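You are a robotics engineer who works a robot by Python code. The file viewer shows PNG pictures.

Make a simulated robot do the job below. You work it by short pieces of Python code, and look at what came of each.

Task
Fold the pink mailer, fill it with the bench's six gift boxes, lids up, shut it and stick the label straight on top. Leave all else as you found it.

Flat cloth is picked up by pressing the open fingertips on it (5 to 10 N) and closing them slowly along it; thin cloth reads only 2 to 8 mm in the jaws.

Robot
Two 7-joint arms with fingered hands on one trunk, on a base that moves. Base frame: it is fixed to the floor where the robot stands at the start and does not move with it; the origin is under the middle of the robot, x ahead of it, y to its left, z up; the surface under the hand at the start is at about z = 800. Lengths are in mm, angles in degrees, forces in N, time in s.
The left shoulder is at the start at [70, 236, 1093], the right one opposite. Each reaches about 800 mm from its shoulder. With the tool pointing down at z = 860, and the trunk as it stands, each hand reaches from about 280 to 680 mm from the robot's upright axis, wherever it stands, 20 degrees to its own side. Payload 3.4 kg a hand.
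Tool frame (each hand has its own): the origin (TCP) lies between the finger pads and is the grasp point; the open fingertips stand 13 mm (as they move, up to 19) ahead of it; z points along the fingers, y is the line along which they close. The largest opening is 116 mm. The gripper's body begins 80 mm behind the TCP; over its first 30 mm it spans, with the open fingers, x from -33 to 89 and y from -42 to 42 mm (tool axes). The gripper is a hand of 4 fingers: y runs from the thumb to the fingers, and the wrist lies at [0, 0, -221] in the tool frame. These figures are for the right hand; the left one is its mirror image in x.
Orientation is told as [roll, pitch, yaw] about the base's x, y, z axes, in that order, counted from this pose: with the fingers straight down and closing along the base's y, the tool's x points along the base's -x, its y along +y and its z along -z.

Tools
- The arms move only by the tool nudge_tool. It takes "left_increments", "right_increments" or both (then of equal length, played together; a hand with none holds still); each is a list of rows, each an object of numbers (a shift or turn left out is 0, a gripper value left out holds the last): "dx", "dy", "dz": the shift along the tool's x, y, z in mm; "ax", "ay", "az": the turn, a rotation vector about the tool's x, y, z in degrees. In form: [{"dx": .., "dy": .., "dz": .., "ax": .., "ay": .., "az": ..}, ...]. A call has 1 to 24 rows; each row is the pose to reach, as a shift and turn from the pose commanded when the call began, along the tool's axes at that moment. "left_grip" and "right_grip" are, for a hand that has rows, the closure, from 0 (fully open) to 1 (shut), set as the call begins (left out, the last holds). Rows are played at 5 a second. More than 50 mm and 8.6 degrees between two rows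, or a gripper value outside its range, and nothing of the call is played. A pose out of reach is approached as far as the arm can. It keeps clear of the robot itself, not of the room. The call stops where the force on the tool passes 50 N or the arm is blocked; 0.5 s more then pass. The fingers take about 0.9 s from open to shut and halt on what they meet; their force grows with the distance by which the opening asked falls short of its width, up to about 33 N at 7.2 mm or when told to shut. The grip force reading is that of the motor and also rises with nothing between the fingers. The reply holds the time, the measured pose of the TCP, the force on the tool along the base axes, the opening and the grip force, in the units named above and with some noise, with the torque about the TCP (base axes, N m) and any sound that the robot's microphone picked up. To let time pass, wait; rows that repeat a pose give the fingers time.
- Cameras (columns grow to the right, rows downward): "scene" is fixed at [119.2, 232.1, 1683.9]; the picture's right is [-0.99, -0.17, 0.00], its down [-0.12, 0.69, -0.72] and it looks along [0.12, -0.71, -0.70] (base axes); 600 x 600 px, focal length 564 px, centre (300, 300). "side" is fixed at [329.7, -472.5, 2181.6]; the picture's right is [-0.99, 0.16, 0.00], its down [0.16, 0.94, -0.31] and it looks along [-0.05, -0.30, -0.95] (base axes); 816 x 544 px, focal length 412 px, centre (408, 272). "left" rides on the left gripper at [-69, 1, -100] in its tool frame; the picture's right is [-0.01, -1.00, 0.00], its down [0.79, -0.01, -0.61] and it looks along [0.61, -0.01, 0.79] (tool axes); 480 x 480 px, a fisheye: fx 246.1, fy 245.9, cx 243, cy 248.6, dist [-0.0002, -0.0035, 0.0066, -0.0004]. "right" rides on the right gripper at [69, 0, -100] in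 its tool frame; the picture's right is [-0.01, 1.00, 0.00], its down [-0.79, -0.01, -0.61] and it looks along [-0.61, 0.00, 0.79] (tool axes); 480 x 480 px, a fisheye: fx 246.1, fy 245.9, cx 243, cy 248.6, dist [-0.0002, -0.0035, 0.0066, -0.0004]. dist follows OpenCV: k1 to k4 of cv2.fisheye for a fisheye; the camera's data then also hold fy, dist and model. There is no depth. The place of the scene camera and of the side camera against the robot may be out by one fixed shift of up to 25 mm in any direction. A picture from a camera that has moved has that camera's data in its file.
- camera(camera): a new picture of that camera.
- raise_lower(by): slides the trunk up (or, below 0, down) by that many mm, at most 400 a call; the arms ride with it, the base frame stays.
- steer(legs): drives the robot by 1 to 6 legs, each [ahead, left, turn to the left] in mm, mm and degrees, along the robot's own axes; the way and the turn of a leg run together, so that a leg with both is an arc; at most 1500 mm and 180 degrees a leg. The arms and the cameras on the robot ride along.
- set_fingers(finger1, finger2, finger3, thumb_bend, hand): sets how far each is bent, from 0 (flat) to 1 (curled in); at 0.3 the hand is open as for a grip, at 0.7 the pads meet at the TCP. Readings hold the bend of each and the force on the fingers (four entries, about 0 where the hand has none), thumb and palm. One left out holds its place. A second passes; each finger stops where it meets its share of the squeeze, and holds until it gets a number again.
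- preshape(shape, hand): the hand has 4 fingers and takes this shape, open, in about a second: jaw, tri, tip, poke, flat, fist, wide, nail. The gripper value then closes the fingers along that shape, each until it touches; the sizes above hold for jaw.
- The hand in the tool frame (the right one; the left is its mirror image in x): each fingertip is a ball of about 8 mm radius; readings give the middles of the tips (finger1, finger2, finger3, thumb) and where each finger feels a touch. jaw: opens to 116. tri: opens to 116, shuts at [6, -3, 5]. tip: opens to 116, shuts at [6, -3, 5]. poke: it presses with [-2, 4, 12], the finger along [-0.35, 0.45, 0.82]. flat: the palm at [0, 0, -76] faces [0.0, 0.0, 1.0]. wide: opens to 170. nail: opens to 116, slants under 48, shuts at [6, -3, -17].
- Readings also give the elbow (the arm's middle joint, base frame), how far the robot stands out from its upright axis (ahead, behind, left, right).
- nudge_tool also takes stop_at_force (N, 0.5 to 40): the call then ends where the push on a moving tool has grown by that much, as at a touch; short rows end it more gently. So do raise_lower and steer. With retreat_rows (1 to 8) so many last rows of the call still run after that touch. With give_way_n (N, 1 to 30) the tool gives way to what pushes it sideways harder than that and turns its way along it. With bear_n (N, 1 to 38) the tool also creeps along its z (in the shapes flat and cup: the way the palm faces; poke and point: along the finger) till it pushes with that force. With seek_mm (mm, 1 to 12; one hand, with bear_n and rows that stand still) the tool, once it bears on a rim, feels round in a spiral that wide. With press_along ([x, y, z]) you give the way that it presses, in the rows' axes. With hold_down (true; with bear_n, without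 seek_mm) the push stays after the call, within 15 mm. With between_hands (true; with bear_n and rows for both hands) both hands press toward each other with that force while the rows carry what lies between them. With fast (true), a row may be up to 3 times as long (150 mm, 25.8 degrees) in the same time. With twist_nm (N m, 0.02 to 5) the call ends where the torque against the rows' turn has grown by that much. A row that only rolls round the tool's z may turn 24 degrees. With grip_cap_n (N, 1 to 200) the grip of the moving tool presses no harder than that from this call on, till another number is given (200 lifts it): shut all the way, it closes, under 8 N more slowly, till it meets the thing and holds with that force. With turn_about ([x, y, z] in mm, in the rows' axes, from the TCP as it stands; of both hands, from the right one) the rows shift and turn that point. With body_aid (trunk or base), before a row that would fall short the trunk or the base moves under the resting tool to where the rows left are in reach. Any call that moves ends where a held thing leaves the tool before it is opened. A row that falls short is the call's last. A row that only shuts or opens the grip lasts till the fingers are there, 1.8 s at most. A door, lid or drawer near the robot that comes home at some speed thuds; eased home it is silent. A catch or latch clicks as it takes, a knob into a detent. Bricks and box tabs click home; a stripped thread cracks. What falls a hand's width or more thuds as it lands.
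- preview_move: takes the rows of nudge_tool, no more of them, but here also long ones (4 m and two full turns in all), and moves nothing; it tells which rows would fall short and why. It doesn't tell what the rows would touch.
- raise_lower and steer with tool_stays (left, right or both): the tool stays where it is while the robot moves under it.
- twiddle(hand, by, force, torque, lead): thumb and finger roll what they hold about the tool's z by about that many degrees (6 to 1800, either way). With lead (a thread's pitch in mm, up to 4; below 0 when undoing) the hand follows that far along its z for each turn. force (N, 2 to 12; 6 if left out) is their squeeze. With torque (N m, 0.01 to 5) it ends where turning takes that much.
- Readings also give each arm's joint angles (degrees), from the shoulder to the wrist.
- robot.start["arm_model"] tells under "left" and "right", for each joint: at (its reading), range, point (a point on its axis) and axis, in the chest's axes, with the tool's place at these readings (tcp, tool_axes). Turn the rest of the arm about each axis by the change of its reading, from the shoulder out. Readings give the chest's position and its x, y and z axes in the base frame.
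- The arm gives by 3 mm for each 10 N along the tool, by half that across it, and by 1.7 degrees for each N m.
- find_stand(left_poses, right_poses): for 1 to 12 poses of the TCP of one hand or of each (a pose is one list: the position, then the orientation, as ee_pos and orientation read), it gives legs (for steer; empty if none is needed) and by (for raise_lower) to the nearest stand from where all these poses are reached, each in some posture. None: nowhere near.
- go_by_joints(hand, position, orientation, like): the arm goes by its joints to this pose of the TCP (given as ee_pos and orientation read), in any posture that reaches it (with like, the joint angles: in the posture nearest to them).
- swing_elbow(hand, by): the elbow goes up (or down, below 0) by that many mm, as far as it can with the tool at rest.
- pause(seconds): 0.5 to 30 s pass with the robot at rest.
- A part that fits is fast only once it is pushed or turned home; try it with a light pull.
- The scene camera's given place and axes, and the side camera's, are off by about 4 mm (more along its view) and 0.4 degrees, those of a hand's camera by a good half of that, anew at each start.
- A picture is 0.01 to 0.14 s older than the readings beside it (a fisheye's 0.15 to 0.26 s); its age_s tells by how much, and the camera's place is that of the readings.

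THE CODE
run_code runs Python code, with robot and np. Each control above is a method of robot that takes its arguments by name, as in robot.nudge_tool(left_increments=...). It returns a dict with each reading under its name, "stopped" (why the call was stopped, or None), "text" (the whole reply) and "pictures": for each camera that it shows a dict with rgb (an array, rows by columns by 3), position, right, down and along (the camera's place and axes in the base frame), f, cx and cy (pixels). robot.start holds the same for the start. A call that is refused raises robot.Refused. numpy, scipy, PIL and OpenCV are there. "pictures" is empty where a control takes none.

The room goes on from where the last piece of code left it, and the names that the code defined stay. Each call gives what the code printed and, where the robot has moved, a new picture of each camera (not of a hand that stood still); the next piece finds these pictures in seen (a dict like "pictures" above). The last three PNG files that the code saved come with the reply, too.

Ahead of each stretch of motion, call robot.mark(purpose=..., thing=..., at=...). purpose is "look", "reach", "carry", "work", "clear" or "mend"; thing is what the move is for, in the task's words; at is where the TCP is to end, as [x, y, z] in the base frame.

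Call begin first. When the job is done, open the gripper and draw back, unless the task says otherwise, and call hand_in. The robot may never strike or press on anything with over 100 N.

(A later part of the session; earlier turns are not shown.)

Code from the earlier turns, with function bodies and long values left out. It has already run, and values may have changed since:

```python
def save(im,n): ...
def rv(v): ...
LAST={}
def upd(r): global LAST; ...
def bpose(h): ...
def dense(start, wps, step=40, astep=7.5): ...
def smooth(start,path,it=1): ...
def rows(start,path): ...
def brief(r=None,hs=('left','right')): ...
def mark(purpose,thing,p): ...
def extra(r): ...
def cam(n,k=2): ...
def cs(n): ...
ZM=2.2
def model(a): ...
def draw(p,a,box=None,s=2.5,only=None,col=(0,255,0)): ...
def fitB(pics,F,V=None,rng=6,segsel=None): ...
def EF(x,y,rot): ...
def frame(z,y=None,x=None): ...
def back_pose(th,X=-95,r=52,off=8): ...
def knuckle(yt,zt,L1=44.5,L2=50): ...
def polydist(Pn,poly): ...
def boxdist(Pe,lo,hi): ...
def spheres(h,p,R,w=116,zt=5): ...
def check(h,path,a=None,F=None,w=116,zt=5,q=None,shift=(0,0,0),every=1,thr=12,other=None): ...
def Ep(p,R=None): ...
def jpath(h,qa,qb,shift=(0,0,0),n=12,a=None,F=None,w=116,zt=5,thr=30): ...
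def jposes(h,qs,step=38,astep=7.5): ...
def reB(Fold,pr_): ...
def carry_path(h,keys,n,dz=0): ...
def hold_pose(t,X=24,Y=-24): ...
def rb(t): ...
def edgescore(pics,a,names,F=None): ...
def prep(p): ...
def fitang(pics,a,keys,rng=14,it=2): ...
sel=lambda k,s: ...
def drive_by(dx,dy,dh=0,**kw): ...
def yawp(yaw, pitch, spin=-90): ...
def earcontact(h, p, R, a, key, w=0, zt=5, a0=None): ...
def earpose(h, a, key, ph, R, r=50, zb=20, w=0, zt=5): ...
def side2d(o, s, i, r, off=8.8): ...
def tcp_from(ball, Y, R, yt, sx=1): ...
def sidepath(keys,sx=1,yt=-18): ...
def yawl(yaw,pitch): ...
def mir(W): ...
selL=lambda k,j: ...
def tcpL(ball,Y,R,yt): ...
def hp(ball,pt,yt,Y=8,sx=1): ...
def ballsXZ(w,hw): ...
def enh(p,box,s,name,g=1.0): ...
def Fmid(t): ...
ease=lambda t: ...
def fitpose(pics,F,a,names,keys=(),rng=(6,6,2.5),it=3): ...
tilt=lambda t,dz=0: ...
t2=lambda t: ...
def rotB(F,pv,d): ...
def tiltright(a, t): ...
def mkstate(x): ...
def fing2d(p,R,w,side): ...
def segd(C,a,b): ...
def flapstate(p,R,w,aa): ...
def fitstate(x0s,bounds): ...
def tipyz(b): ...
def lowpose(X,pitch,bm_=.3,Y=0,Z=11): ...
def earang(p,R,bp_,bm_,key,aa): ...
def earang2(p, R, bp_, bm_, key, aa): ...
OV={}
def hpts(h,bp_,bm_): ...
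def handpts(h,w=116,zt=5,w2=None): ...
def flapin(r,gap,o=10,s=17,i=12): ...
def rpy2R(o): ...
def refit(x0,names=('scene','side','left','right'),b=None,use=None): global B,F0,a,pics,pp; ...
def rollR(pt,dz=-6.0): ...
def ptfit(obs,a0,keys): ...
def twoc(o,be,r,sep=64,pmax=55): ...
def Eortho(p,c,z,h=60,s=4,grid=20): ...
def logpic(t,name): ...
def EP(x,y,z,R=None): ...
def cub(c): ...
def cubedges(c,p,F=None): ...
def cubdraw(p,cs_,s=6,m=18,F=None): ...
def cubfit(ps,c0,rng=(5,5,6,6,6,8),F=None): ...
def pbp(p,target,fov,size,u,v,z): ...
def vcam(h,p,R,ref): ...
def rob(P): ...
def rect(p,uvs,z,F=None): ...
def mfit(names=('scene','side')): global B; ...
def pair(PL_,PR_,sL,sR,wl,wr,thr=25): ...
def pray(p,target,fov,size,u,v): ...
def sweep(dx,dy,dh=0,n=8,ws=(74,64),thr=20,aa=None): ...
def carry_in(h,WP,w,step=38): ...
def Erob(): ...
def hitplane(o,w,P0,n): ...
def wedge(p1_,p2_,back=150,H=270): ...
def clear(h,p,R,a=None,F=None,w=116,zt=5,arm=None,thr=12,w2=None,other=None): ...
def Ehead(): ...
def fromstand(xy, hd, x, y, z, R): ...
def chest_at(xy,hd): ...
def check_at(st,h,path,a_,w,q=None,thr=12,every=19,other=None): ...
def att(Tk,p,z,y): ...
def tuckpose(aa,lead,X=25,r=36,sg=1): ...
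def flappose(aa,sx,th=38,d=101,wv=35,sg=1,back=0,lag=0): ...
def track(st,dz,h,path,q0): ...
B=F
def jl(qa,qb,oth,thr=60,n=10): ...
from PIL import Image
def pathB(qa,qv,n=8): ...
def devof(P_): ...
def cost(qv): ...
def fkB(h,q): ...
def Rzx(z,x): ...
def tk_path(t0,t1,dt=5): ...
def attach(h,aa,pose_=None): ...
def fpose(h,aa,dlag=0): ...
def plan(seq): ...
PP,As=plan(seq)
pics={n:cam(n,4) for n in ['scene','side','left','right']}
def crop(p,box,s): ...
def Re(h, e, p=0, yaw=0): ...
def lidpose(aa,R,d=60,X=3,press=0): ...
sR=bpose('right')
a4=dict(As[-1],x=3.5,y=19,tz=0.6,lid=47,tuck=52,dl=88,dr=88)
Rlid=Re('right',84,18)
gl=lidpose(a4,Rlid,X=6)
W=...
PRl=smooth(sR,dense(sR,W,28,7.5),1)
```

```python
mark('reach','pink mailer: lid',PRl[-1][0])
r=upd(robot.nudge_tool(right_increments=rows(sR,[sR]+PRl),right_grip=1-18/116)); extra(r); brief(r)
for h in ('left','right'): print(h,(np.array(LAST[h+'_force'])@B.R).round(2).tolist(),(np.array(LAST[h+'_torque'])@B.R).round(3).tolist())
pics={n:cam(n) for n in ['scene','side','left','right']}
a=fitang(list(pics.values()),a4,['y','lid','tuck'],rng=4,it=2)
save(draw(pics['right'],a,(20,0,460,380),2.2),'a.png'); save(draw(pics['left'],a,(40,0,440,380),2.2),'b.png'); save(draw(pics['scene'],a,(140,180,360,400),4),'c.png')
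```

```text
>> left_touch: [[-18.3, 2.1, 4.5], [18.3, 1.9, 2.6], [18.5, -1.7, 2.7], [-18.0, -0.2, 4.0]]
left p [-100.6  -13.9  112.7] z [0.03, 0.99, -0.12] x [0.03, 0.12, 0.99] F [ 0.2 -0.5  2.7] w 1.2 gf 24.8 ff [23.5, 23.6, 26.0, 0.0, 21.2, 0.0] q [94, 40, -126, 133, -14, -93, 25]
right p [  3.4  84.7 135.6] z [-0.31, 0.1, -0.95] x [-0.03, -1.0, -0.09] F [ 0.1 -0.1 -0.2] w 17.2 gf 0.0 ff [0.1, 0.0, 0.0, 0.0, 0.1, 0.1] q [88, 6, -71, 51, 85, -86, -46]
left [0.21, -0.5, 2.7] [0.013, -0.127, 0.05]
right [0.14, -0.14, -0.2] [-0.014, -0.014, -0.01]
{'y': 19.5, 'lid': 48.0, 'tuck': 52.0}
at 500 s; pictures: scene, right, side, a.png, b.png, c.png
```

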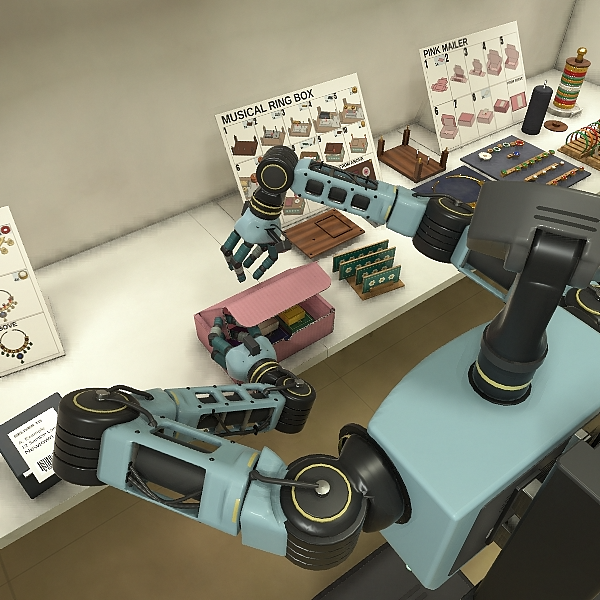

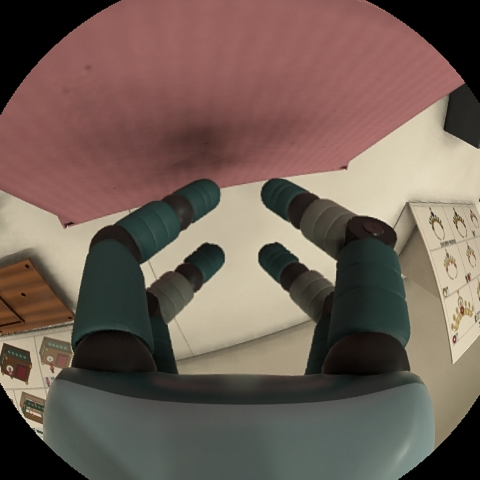

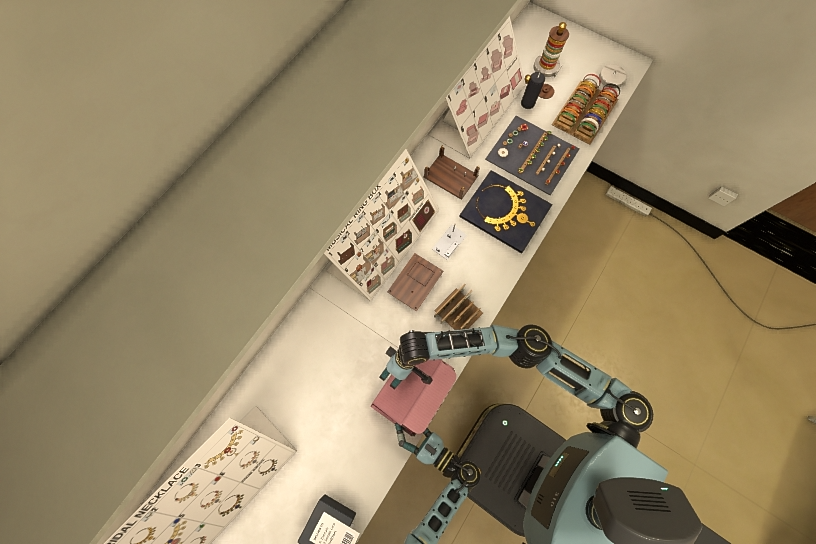

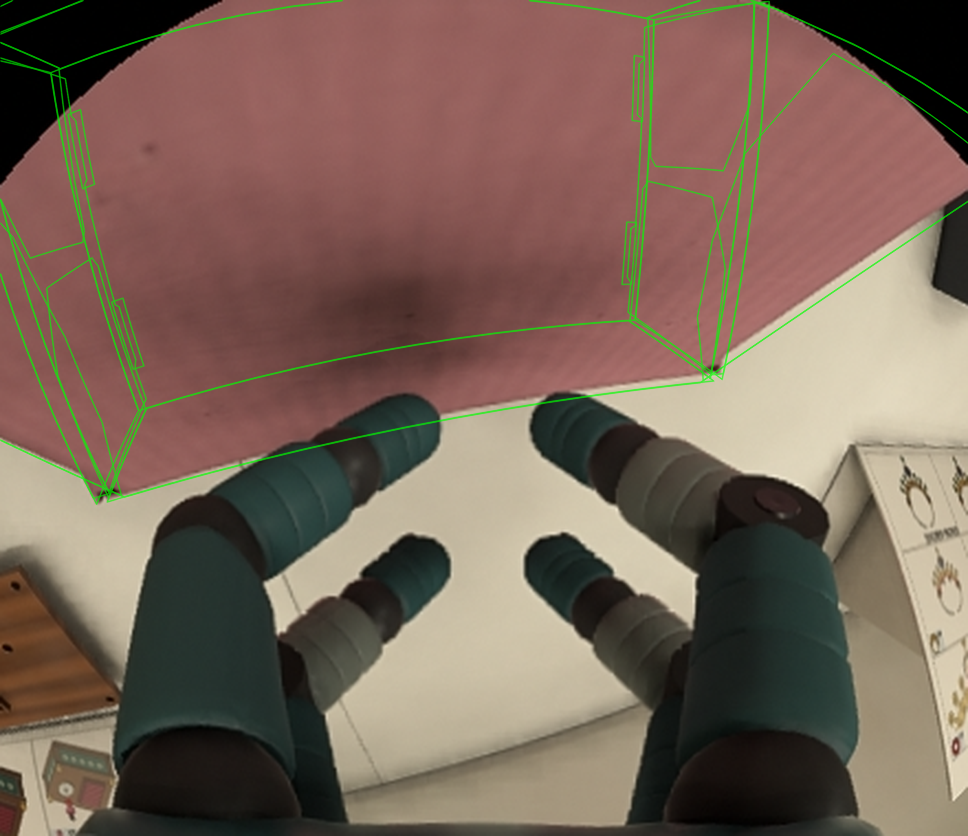

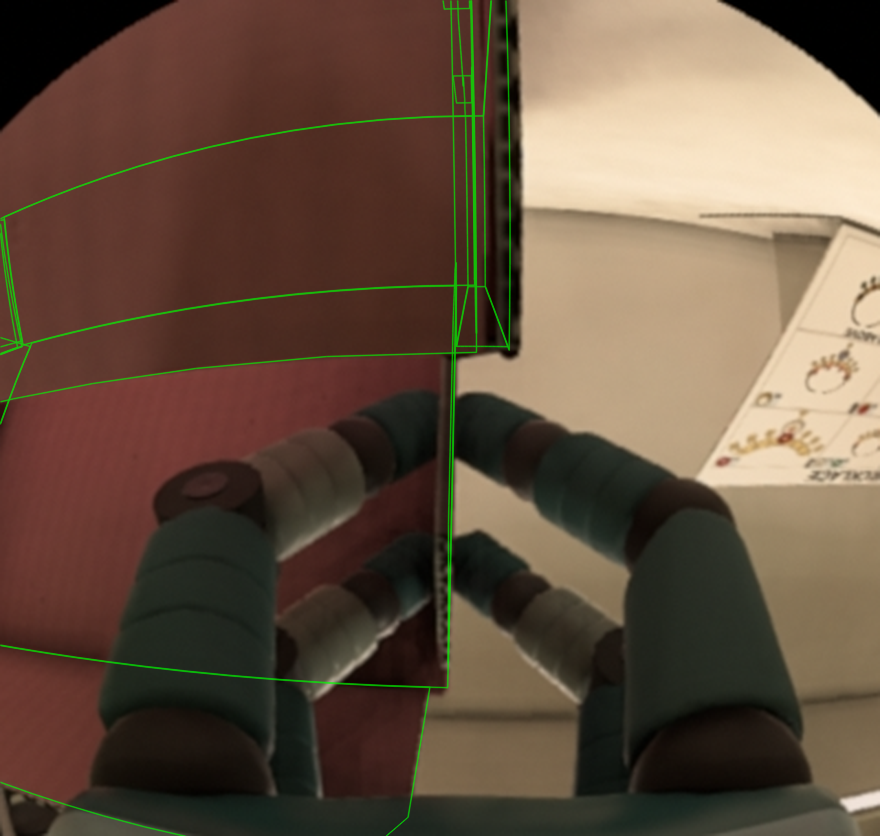

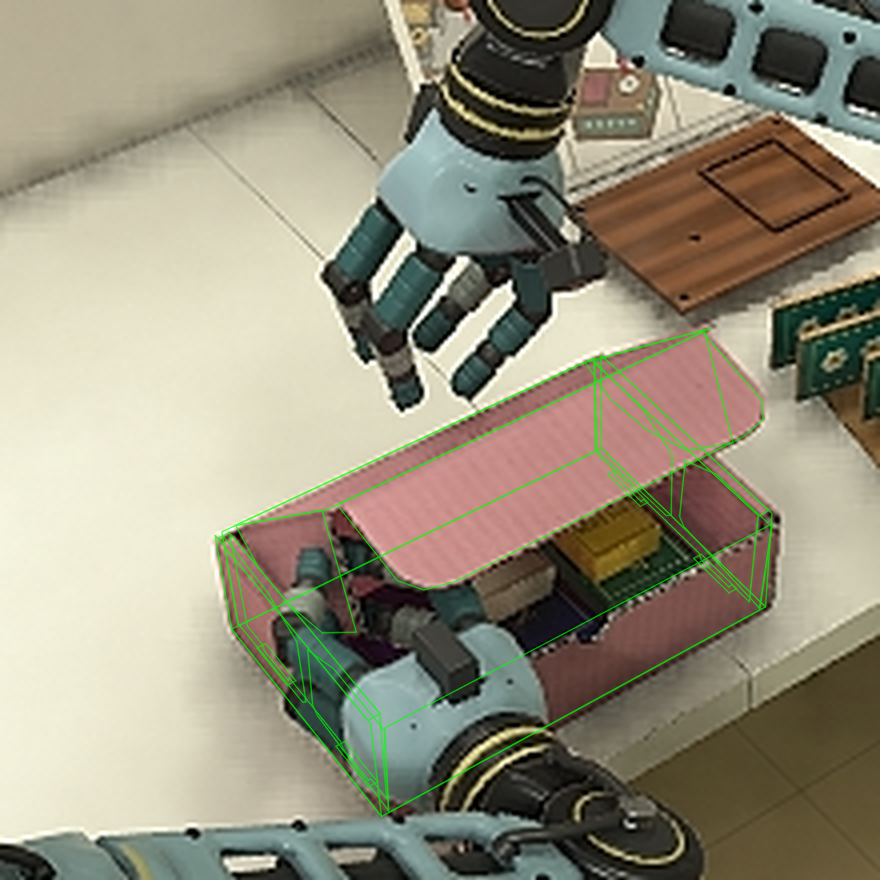

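```python
a4=dict(a4,y=18,lid=47.5)
sR=bpose('right'); P=[lidpose(a4,Rlid,d=62,X=6,press=v) for v in (-12,-11,-8,-5,-2,0,2,4,6)]
mark('reach','pink mailer: lid',P[-3][0])
r=upd(robot.nudge_tool(right_increments=rows(sR,P),right_grip=1,grip_cap_n=25,stop_at_force=3.5)); extra(r); brief(r)
for h in ('left','right'): print(h,(np.array(LAST[h+'_force'])@B.R).round(2).tolist(),(np.array(LAST[h+'_torque'])@B.R).round(3).tolist(),LAST[h+'_fingertips'],LAST[h+'_bend'])
print([p[0].round(1).tolist() for p in P]); print(r['stopped'])
```

```text
>> left_touch: [[-19.3, 2.3, 3.5], [19.0, 2.2, 2.7], [18.5, -1.0, 3.1], [-18.4, -1.0, 3.5]]
  >> stopped in row 8 (right hand): the force on the tool changed by as much as was asked; the commanded pose now lies on the row's line, as far along as the tool got
STOPPED: stopped in row 8 (right hand): the force on the tool changed by as much as was asked; the commanded pose now lies on the row's line, as far along as the tool got
left p [-100.5  -13.8  112.9] z [0.03, 0.99, -0.12] x [0.03, 0.12, 0.99] F [-0.9 -0.3  0.8] w 1.2 gf 25.0 ff [23.0, 23.8, 25.7, 0.0, 21.8, 0.0] q [94, 40, -126, 133, -14, -93, 25]
right p [  3.1  72.8 127.9] z [-0.31, 0.11, -0.95] x [-0.03, -0.99, -0.11] F [-0.1  0.4 -0.6] w 0.1 gf 25.3 ff [0.1, 0.1, 0.0, 0.0, 0.1, 0.1] q [86, 9, -71, 59, 84, -86, -42]
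left [-0.92, -0.35, 0.8] [-0.029, -0.056, 0.02] [[-19.3, 7.1, 4.4], [19.2, 6.8, 3.6], [18.1, -4.9, 2.7], [-18.3, -6.7, 2.6]] [0.71, 0.71, 0.71, 0.72]
right [-0.07, 0.35, -0.6] [-0.0, -0.014, 0.0] [[19.5, 5.0, 5.3], [-19.1, 4.6, 4.2], [-18.9, -3.9, 4.1], [19.4, -4.1, 3.8]] [0.71, 0.71, 0.72, 0.71]
[[4.2, 80.0, 136.3], [4.2, 79.3, 135.6], [4.3, 77.2, 133.4], [4.3, 75.2, 131.2], [4.3, 73.1, 129.0], [4.3, 71.8, 127.6], [4.3, 70.4, 126.1], [4.3, 69.0, 124.6], [4.4, 67.7, 123.2]]
stopped in row 8 (right hand): the force on the tool changed by as much as was asked; the commanded pose now lies on the row's line, as far along as the tool got
at 502 s; pictures: scene, right, side
```

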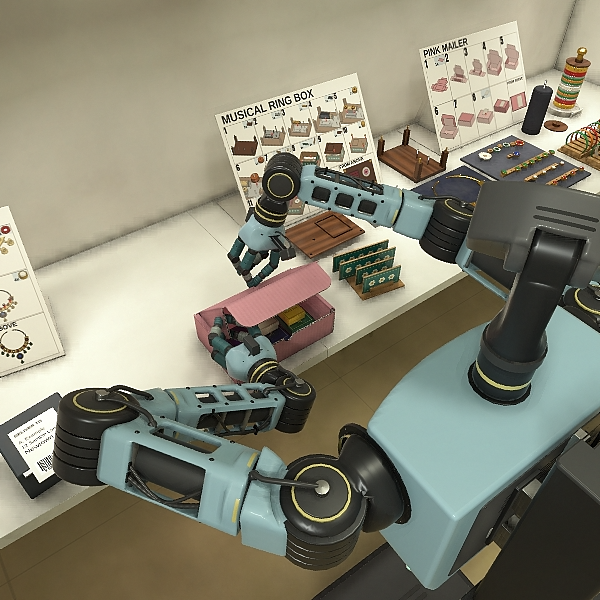

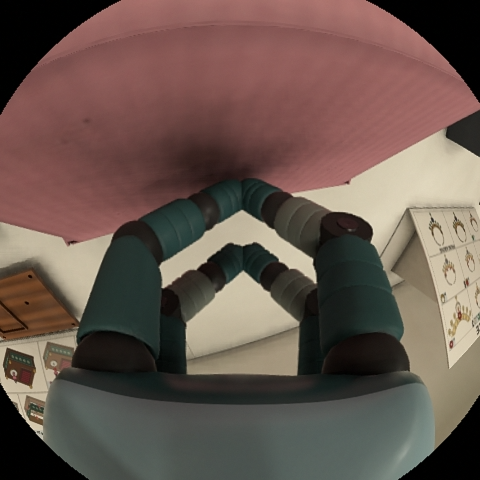

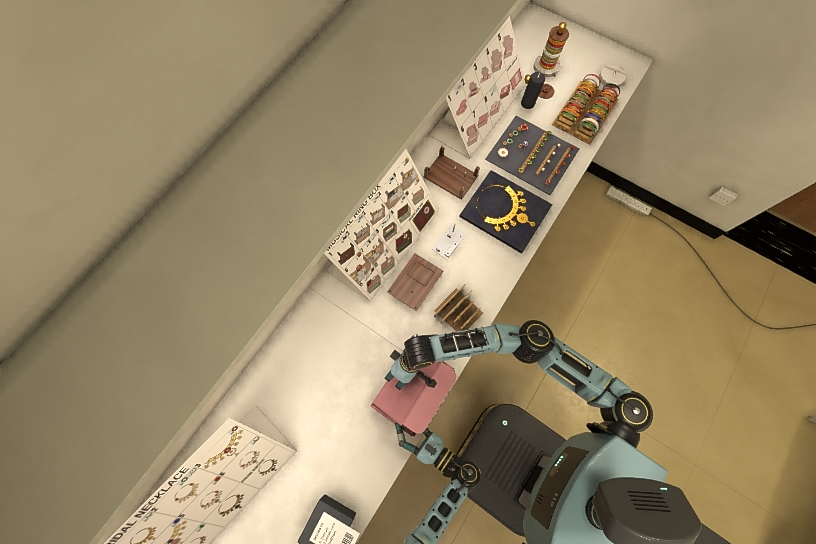

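```python
def tuckpush(aa,e,r=36,X=3,press=0,yaw=0):
    R=Re('left',e,0,yaw); T=model(aa)[1]['tuck']; c=T[:3,:3]@np.array([X,287+r,ZM-1.5-8+press])+T[:3,3]
    return (c-R@np.array([-19,0,4.5]),R)
sL=bpose('left'); oth=spheres('right',*bpose('right'),0)
g0=tuckpush(a4,10,press=-10,X=-4); print(g0[0])
W=[(np.array([-101,-39,114.]),Re('left',7,0,2)),(np.array([-95,-64,114.]),Re('left',10,0,2)),(np.array([-62,-97,119.]),Re('left',16,0,0)),(np.array([-38,-110,150.]),Re('left',22,0,-2)),(np.array([-20,-102,188.]),Re('left',20,0,-2)),(np.array([-8,-78,204.]),Re('left',14)),g0]
PLt=smooth(sL,dense(sL,W,24,7.5),1); print(len(PLt))
check('left',PLt,a4,w=16,thr=14,other=oth)
print(robot.preview_move(left_increments=rows(sL,PLt))['text'][:300])
print('push')
SEQ=[(52,47.5,10),(62,48.5,9),(72,50,8),(82,52,7),(92,54,5),(100,56,3),(106,58,2),(106,62,0),(106,66,0),(105,70,0),(103,73,0)]
AS=[dict(a4,tuck=t,lid=l,b=90) for t,l,e in SEQ]
PL_=[tuckpush(aa,s[2],X=-4) for aa,s in zip(AS,SEQ)]; PR_=[lidpose(aa,Rlid,d=62,X=6) for aa in AS]
check('left',PL_,AS,w=0,thr=12); check('right',PR_,AS,w=0,thr=12,every=3)
pair(PL_,PR_,PL_[0],PR_[0],0,0,thr=40)
```

```text
[  0.2 -53.9 202.6]
14
0 [-101.  -26.  113.] [93, 39, -126, 135, -14, -95, 26]  {'knuck-tuck': 10, 'fing-dl': 12, 'tip-dl': 5}
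1 [-100.  -39.  114.] [93, 39, -127, 137, -15, -97, 26]  {'knuck-tuck': 11, 'tip-dl': 6}
2 [-98. -52. 114.] [92, 39, -126, 139, -13, -99, 25]  {'knuck-tuck': 13, 'fing-tuck': 13, 'tip-dl': 12}
3 [-92. -65. 115.] [92, 38, -125, 141, -11, -102, 24]  {}
4 [-78. -80. 116.] [87, 35, -118, 142, -7, -106, 21] ERR 2.5 {}
5 [-63. -94. 122.] [80, 31, -109, 142, -4, -112, 15] ERR 4.4 {}
6 [ -50. -104.  134.] [97, 22, -114, 142, 18, -113, 30] ERR 4.4 {'tip-tuck': 11}
7 [ -39. -107.  151.] [99, 21, -108, 142, 26, -113, 29] ERR 1.4 {'tip-tuck': 13}
8 [ -29. -106.  169.] [102, 19, -106, 141, 30, -113, 29]  {}
9 [ -21. -100.  185.] [103, 18, -103, 140, 31, -113, 27]  {}
10 [-14. -90. 196.] [105, 18, -104, 138, 29, -112, 26]  {}
11 [ -8. -78. 202.] [106, 18, -106, 137, 25, -110, 26]  {'tip-tuck': 14}
12 [ -4. -66. 203.] [106, 17, -108, 134, 23, -108, 26]  {'tip-tuck': 13}
13 [  0. -54. 203.] [106, 16, -110, 132, 20, -107, 26]  {'fing-tuck': 13, 'tip-tuck': 11, 'tip-other': 12}
every row is in reach
left fingertips at the last pose, as now bent (base frame): [[256.0, -481.0, 983.0], [260.0, -485.0, 1021.0], [268.0, -477.0, 1021.0], [264.0, -471.0, 984.0]]
push
0 [  0. -54. 192.] [94, 19, -104, 131, 10, -110, 17]  {'fing-tuck': 3, 'tip-tuck': 1}
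1 [  0. -56. 182.] [93, 18, -107, 131, 7, -111, 18]  {'fing-tuck': 5, 'tip-tuck': 0}
2 [  0. -57. 172.] [93, 17, -109, 130, 5, -111, 20]  {'fing-tuck': 6, 'tip-tuck': 0}
3 [  0. -58. 161.] [92, 16, -111, 130, 2, -112, 21]  {'fing-tuck': 8, 'tip-tuck': 0}
4 [  0. -57. 151.] [91, 15, -114, 128, -1, -112, 23]  {'fing-tuck': 8, 'tip-tuck': 0}
5 [  0. -56. 142.] [90, 14, -117, 126, -4, -113, 24]  {'fing-tuck': 9, 'tip-tuck': 0}
6 [  0. -55. 135.] [88, 14, -118, 125, -7, -113, 24]  {'tip-lid': 9, 'fing-tuck': 9, 'tip-tuck': 0}
7 [  0. -58. 124.] [80, 16, -116, 124, -17, -113, 19]  {'tip-lid': 8, 'fing-tuck': 9, 'tip-tuck': 0}
8 [  0. -60. 114.] [78, 16, -116, 123, -19, -113, 19]  {'tip-lid': 6, 'fing-tuck': 10, 'tip-tuck': 0}
9 [  0. -62. 104.] [77, 15, -117, 122, -20, -113, 20]  {'fing-f': 7, 'tip-f': 7, 'tip-lid': 4, 'fing-tuck': 10, 'tip-tuck': 0}
10 [  0. -64.  97.] [76, 15, -118, 121, -21, -113, 20]  {'fing-f': 2, 'tip-f': -1, 'tip-lid': 3, 'fing-tuck': 10, 'tip-tuck': 0}
0 [  4.  71. 127.] [86, 9, -71, 58, 84, -86, -42]  {'fing-lid': 4, 'tip-lid': 0}
1 [  4.  70. 127.] [86, 10, -71, 58, 84, -86, -42]  {'fing-lid': 4, 'tip-lid': 0}
2 [  4.  69. 125.] [85, 10, -71, 59, 84, -86, -42]  {'fing-lid': 4, 'tip-lid': 0}
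3 [  4.  67. 124.] [85, 10, -71, 60, 84, -85, -41]  {'fing-lid': 4, 'tip-lid': 0}
4 [  4.  65. 122.] [85, 11, -71, 61, 84, -85, -41]  {'fing-lid': 4, 'tip-lid': 0}
5 [  4.  64. 121.] [85, 11, -71, 61, 84, -85, -41]  {'fing-lid': 5, 'tip-lid': 0}
6 [  4.  62. 119.] [84, 11, -71, 62, 84, -85, -40]  {'fing-lid': 5, 'tip-lid': 0}
7 [  4.  60. 116.] [84, 12, -72, 63, 84, -85, -40]  {'fing-lid': 5, 'tip-lid': 0}
8 [  4.  57. 112.] [83, 12, -72, 65, 84, -84, -39]  {'fing-lid': 5, 'tip-lid': 0}
9 [  4.  55. 108.] [83, 13, -72, 66, 83, -84, -39]  {'fing-lid': 6, 'tip-lid': 0}
10 [  5.  54. 106.] [83, 13, -72, 66, 83, -84, -38]  {'fing-lid': 6, 'tip-lid': 0}
hand-hand {0: 19, 1: 23, 2: 28, 3: 33, 4: 39}
at 502 s; pictures: scene, side
```

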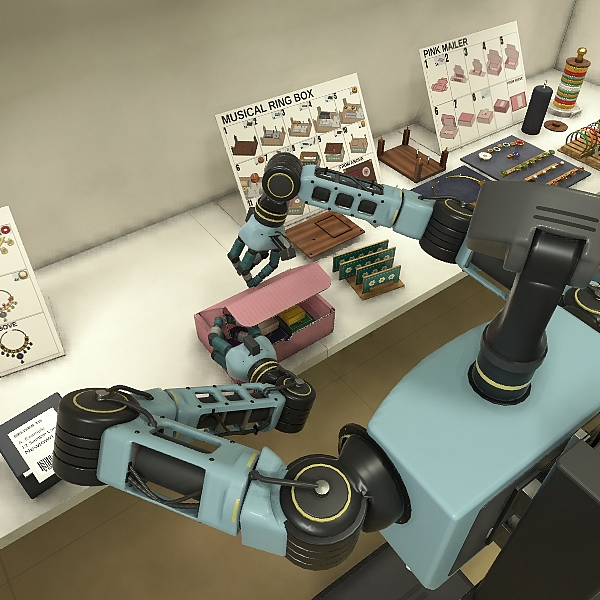

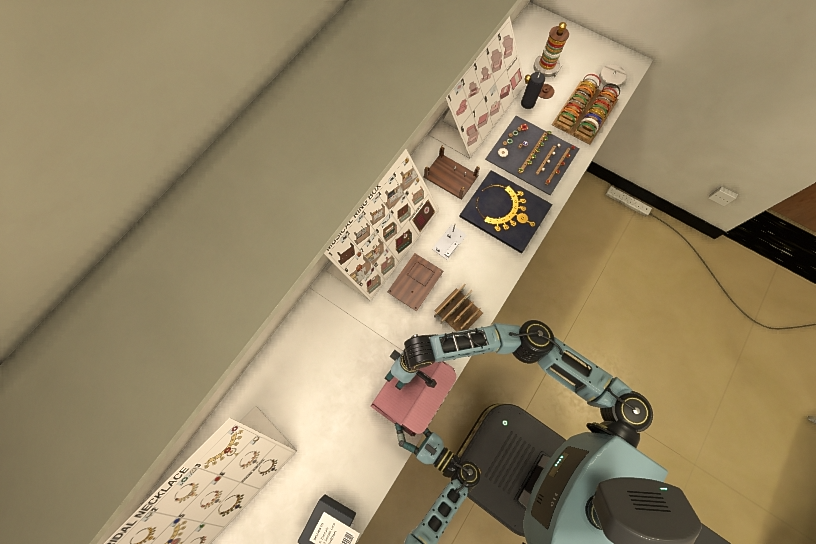

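```python
XT=-16
g0=tuckpush(a4,22,press=-9,X=XT,yaw=7); print(g0[0])
W=[(np.array([-101,-39,114.]),Re('left',7,0,1)),(np.array([-95,-63,113.]),Re('left',11,0,0)),(np.array([-62,-94,116.]),Re('left',22,0,0)),(np.array([-38,-108,148.]),Re('left',34,0,0)),(np.array([-24,-100,186.]),Re('left',35,0,2)),(np.array([-15,-76,202.]),Re('left',28,0,5)),g0]
PLt=smooth(sL,dense(sL,W,25,7.5),1); print(len(PLt))
q=check('left',PLt,a4,w=16,thr=14,other=oth)
print(robot.preview_move(left_increments=rows(sL,PLt))['text'][:100])
print('push')
SEQ=[(52,47.5,22),(62,48.5,19),(72,50,15),(82,52,11),(92,54,7),(100,56,4),(106,58,2),(106,62,0),(106,66,0),(105,70,-1),(103,72,-1)]
AS=[dict(a4,tuck=t,lid=l,b=90) for t,l,e in SEQ]
PL_=[tuckpush(aa,s[2],X=XT,yaw=7,r=34) for aa,s in zip(AS,SEQ)]; PR_=[lidpose(aa,Rlid,d=62,X=6) for aa in AS]
check('left',PL_,AS,w=0,thr=12,q=q)
pair(PL_,PR_,PL_[0],PR_[0],0,0,thr=40)
```

```text
[-11.4 -49.8 201.5]
13
0 [-101.  -26.  113.] [93, 39, -126, 135, -13, -96, 26]  {'knuck-tuck': 10, 'fing-dl': 12, 'tip-dl': 5}
1 [-99. -42. 114.] [92, 38, -126, 137, -14, -99, 26]  {'knuck-tuck': 11, 'tip-dl': 7}
2 [-92. -61. 114.] [91, 37, -123, 140, -8, -103, 24]  {'fing-tuck': 13}
3 [-78. -78. 114.] [88, 35, -115, 142, -1, -105, 20] ERR 2.1 {}
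4 [-63. -92. 120.] [80, 33, -104, 142, 5, -109, 13] ERR 5.3 {}
5 [ -50. -101.  132.] [75, 30, -91, 142, 13, -112, 6] ERR 4.8 {'fing-tuck': 14, 'tip-tuck': 10}
6 [ -39. -105.  149.] [77, 29, -85, 142, 26, -113, 5]  {'tip-tuck': 7}
7 [ -31. -104.  167.] [81, 27, -82, 141, 31, -113, 5]  {}
8 [-25. -98. 183.] [82, 26, -79, 139, 35, -112, 3]  {}
9 [-20. -88. 194.] [83, 27, -80, 138, 32, -110, 1]  {}
10 [-16. -76. 200.] [84, 28, -82, 138, 28, -107, 0]  {'tip-tuck': 12}
11 [-13. -63. 202.] [84, 29, -84, 137, 24, -103, -1]  {'tip-tuck': 12}
12 [-11. -50. 201.] [84, 30, -86, 136, 19, -100, -1]  {'fing-tuck': 14, 'tip-tuck': 9}
every row is in reach
left fingertips at the last pose, as now bent (base frame): [[264.0, -472.0, 9
push
0 [-11. -48. 192.] [84, 31, -87, 135, 17, -99, 0]  {'fing-tuck': 5, 'tip-tuck': 0}
1 [-12. -51. 183.] [83, 31, -91, 136, 11, -99, 2]  {'fing-tuck': 6, 'tip-tuck': 0}
2 [-12. -53. 173.] [81, 30, -96, 137, 3, -99, 4]  {'fing-tuck': 6, 'tip-tuck': 0}
3 [-12. -55. 163.] [80, 30, -101, 136, -5, -100, 7]  {'fing-tuck': 7, 'tip-tuck': 0}
4 [-12. -55. 152.] [79, 29, -105, 135, -13, -100, 9]  {'fing-tuck': 7, 'tip-tuck': -1}
5 [-12. -55. 144.] [78, 28, -109, 133, -19, -101, 11]  {'fing-tuck': 7, 'tip-tuck': -1}
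6 [-12. -54. 137.] [77, 28, -111, 131, -22, -101, 12]  {'tip-lid': 9, 'fing-tuck': 7, 'tip-tuck': -1}
7 [-12. -58. 126.] [76, 27, -114, 130, -27, -102, 14]  {'tip-lid': 7, 'fing-tuck': 8, 'tip-tuck': -1}
8 [-12. -60. 116.] [75, 26, -115, 129, -28, -102, 15]  {'tip-lid': 5, 'fing-tuck': 8, 'tip-tuck': -1}
9 [-12. -62. 106.] [74, 26, -117, 127, -30, -103, 16]  {'fing-f': 8, 'tip-f': 8, 'fing-lid': 12, 'tip-lid': 4, 'fing-tuck': 8, 'tip-tuck': -1}
10 [-12. -64. 101.] [73, 25, -117, 127, -31, -103, 17]  {'fing-f': 4, 'tip-f': 4, 'fing-lid': 12, 'tip-lid': 4, 'fing-tuck': 8, 'tip-tuck': -1}
hand-hand {0: 22, 1: 26, 2: 32, 3: 38}
at 502 s; pictures: scene, side
```

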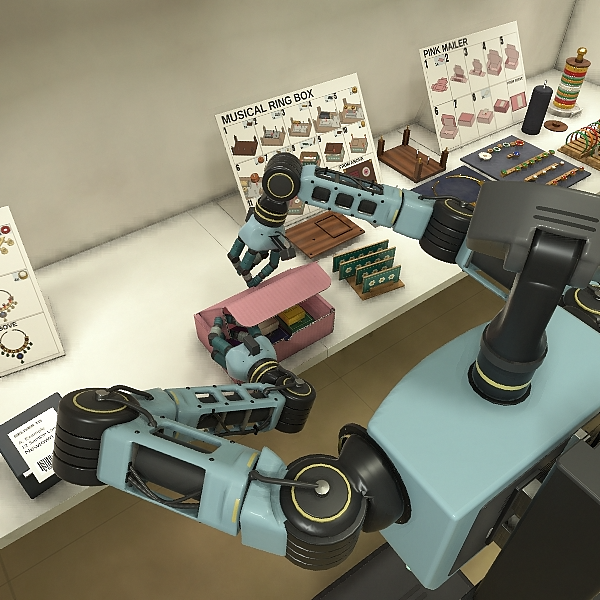

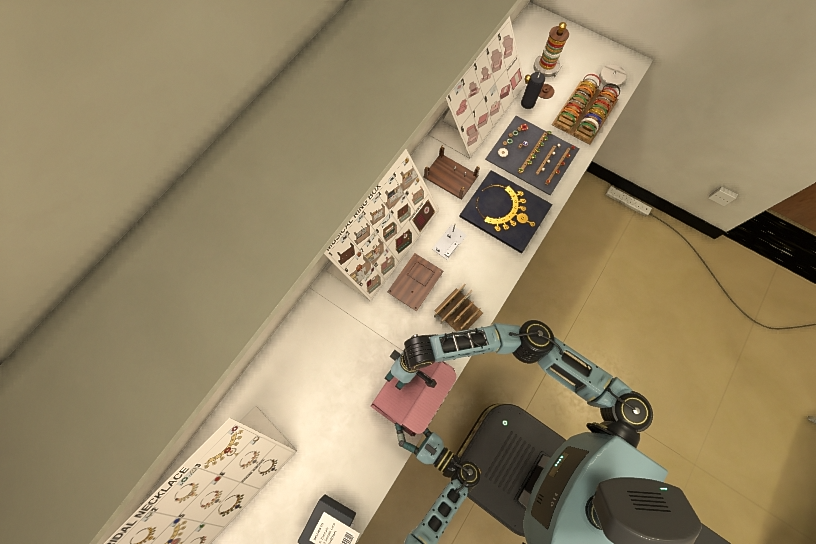

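```python
W=[(np.array([-101,-39,114.]),Re('left',7,0,1)),(np.array([-94,-62,113.]),Re('left',10,0,0)),(np.array([-52,-95,115.]),Re('left',20,0,1)),(np.array([-24,-111,146.]),Re('left',33,0,3)),(np.array([-16,-103,186.]),Re('left',35,0,4)),(np.array([-12,-77,203.]),Re('left',28,0,6)),g0]
PLt=smooth(sL,dense(sL,W,25,7.5),1)
q=check('left',PLt,a4,w=16,thr=12,other=oth,every=20)
pv=robot.preview_move(left_increments=rows(sL,PLt))['text']; print(pv[:100])
if pv.startswith('every row'):
    mark('reach','pink mailer: tuck flap',g0[0])
    r=upd(robot.nudge_tool(left_increments=rows(sL,[sL]+PLt),left_grip=1-16/116)); extra(r); brief(r); cmdL=PLt[-1]
    pics={n:cam(n) for n in ['scene','side','left','right']}
    a=fitang(list(pics.values()),a4,['y','lid','tuck'],rng=4,it=2)
    save(draw(pics['right'],a,(20,0,460,380),2.2),'a.png'); save(draw(pics['left'],a,(20,0,460,380),2.2),'b.png'); save(draw(pics['scene'],a,(140,180,360,400),4),'c.png')
```

```text
0 [-101.  -26.  113.] [93, 39, -126, 135, -13, -96, 26]  {'knuck-tuck': 10, 'tip-dl': 5}
1 [-99. -42. 114.] [92, 38, -126, 137, -14, -99, 26]  {'knuck-tuck': 11, 'tip-dl': 7}
5 [-52. -94. 119.] [86, 29, -110, 142, 6, -109, 19] ERR 1.7 {}
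6 [ -38. -103.  130.] [83, 28, -99, 142, 16, -110, 13] ERR 3.1 {'tip-tuck': 12}
7 [ -26. -108.  147.] [83, 28, -90, 142, 28, -109, 9]  {'tip-tuck': 9}
13 [-11. -50. 201.] [88, 30, -89, 136, 21, -99, 2]  {'tip-tuck': 9}
every row is in reach
left fingertips at the last pose, as now bent (base frame): [[264.0, -472.0, 9
left p [-12.3 -50.7 202.2] z [0.11, 0.92, -0.37] x [0.05, 0.37, 0.93] F [-0.1  0.1  0. ] w 15.6 gf 0.0 ff [0.0, 0.0, 0.0, 0.0, 0.0, 0.0] q [93, 32, -92, 137, 23, -97, 5]
right p [  3.   72.7 127.8] z [-0.31, 0.11, -0.95] x [-0.03, -0.99, -0.1] F [-0.1  1.3  1.5] w 0.1 gf 24.5 ff [0.0, 0.1, 0.0, 0.0, 0.0, 0.1] q [86, 9, -71, 59, 84, -86, -41]
{'y': 25.0, 'lid': 48.5, 'tuck': 50.5}
at 506 s; pictures: scene, left, side, a.png, b.png, c.png
```

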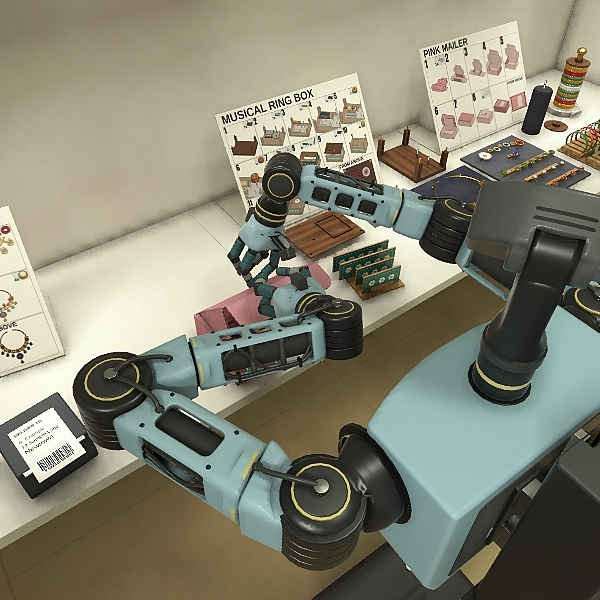

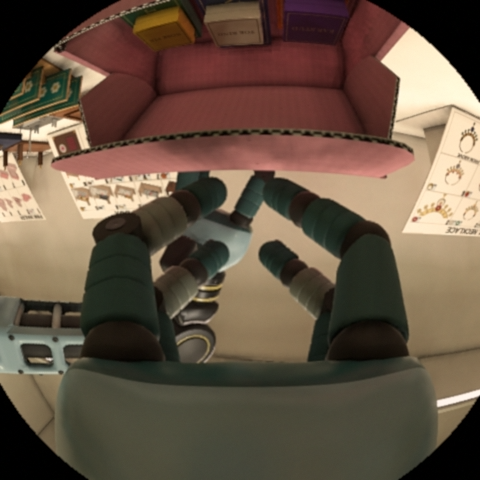

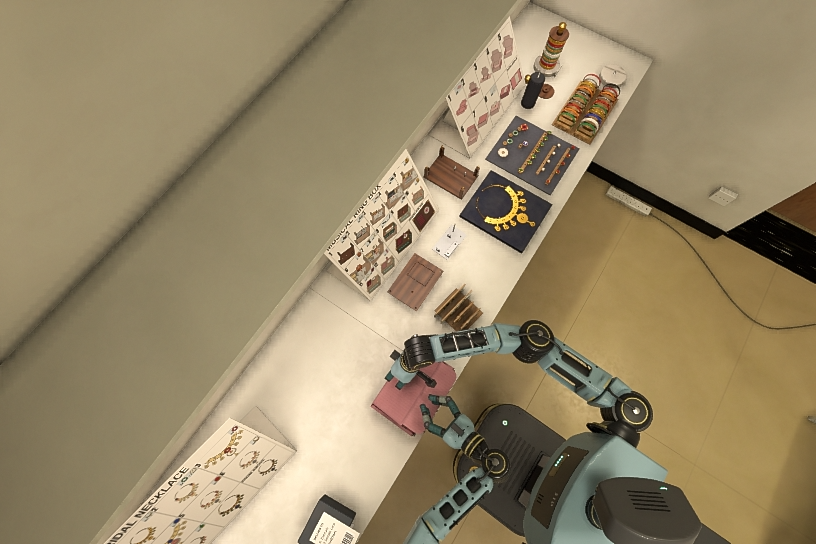

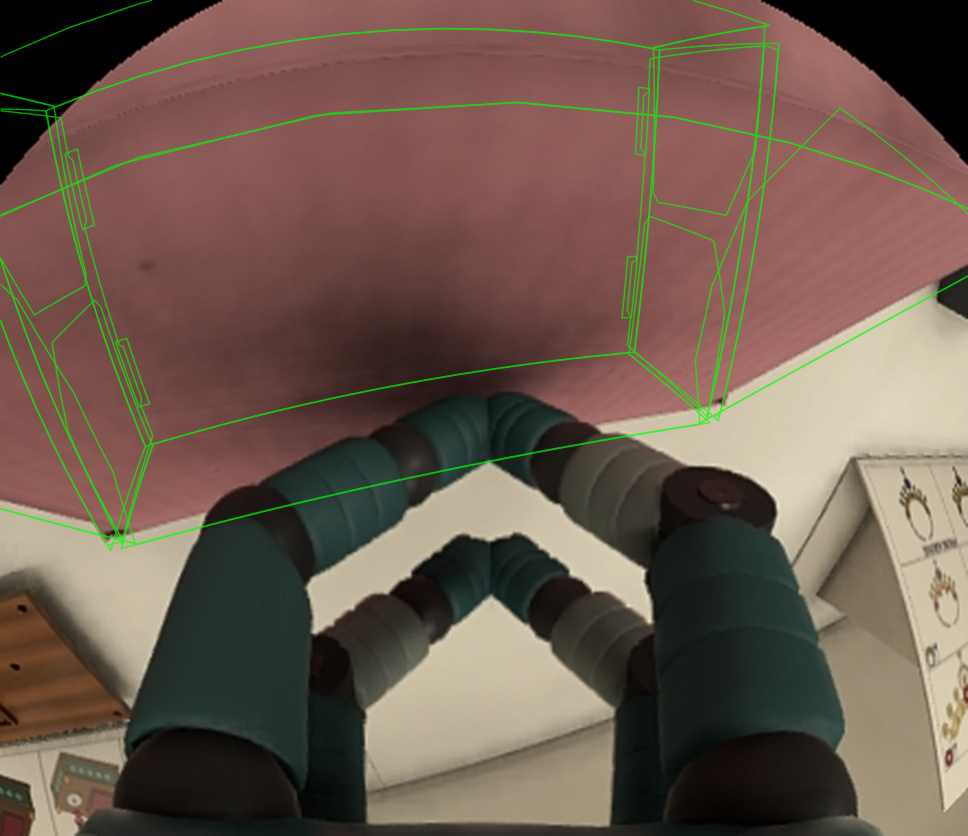

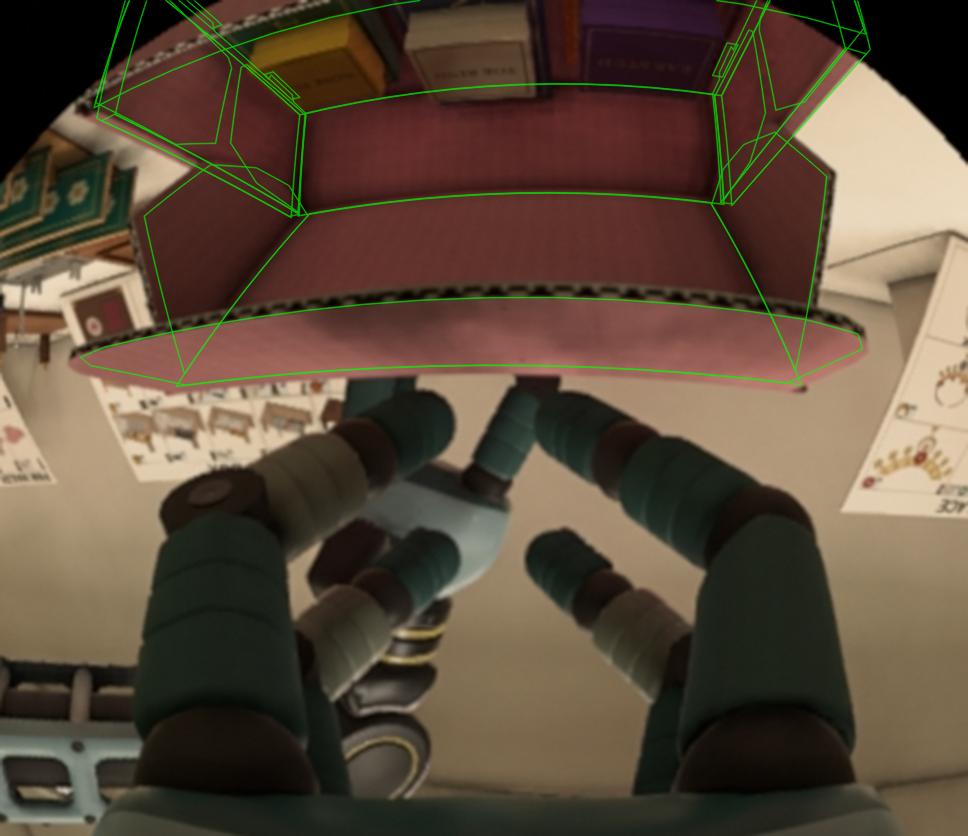

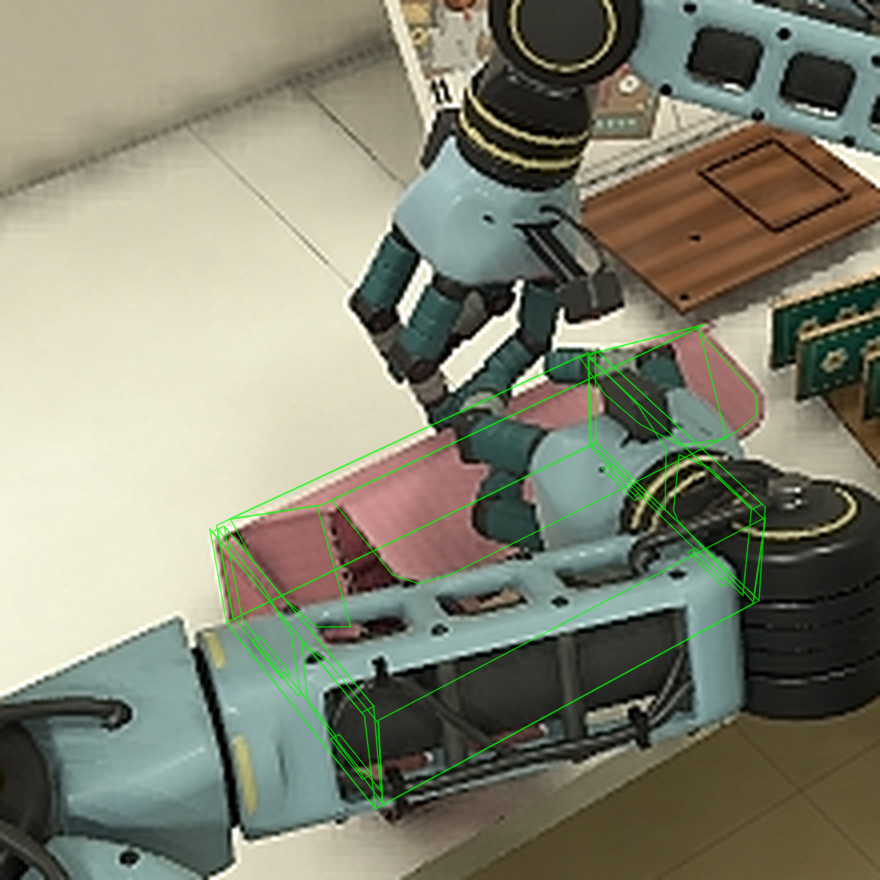

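```python
SQ=np.array([(52,47.5,22),(62,48.5,19),(72,50,15),(82,52,11),(92,54,7),(100,56,4),(107,58,2),(107,60,1)],float)
u=np.linspace(0,len(SQ)-1,15); SQ2=np.array([np.interp(u,np.arange(len(SQ)),SQ[:,i]) for i in range(3)]).T
AS=[dict(a4,tuck=t,lid=l,b=np.interp(l,[47.5,52],[89.5,90])) for t,l,e in SQ2]
PL_=[tuckpush(AS[0],22,X=XT,yaw=7,r=34,press=-5)]+[tuckpush(aa,s[2],X=XT,yaw=7,r=34) for aa,s in zip(AS,SQ2)]
PR_=[lidpose(aa,Rlid,d=62,X=5,press=np.interp(i,[0,5],[0,1.2])) for i,aa in enumerate([AS[0]]+AS)]
sR=bpose('right')
mark('work','pink mailer: fold the tuck flap in',PL_[-1][0])
r=upd(robot.nudge_tool(left_increments=rows(cmdL,PL_),right_increments=rows(sR,PR_),left_grip=1,grip_cap_n=25,stop_at_force=16)); extra(r); brief(r)
if not r['stopped']: cmdL=PL_[-1]; cmdR=PR_[-1]
print(PL_[-1][0],PR_[-1][0])
pics={n:cam(n) for n in ['scene','side','left','right']}
a=AS[-1]
save(draw(pics['right'],a,(20,0,460,380),2.2),'a.png'); save(draw(pics['left'],a,(20,0,460,380),2.2),'b.png'); save(draw(pics['scene'],a,(140,180,360,400),4),'c.png')
```

```text
left p [-14. -57. 130.] z [0.13, 0.99, -0.02] x [0.01, 0.02, 1.0] F [-0.3 -3.7  1.7] w 0.0 gf 25.1 ff [0.0, 0.0, 0.1, 0.0, 0.1, 0.1] q [84, 25, -119, 132, -20, -104, 20]
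right p [  3.8  58.8 117.7] z [-0.31, 0.1, -0.95] x [-0.03, -0.99, -0.1] F [0.7 2.7 1.7] w 0.1 gf 24.8 ff [0.0, 0.0, 0.0, 0.0, 0.0, 0.0] q [84, 12, -71, 64, 84, -85, -39]
[-12.3 -55.5 131.2] [  3.4  60.5 116.5]
at 510 s; pictures: scene, right, left, side, a.png, b.png, c.png
```

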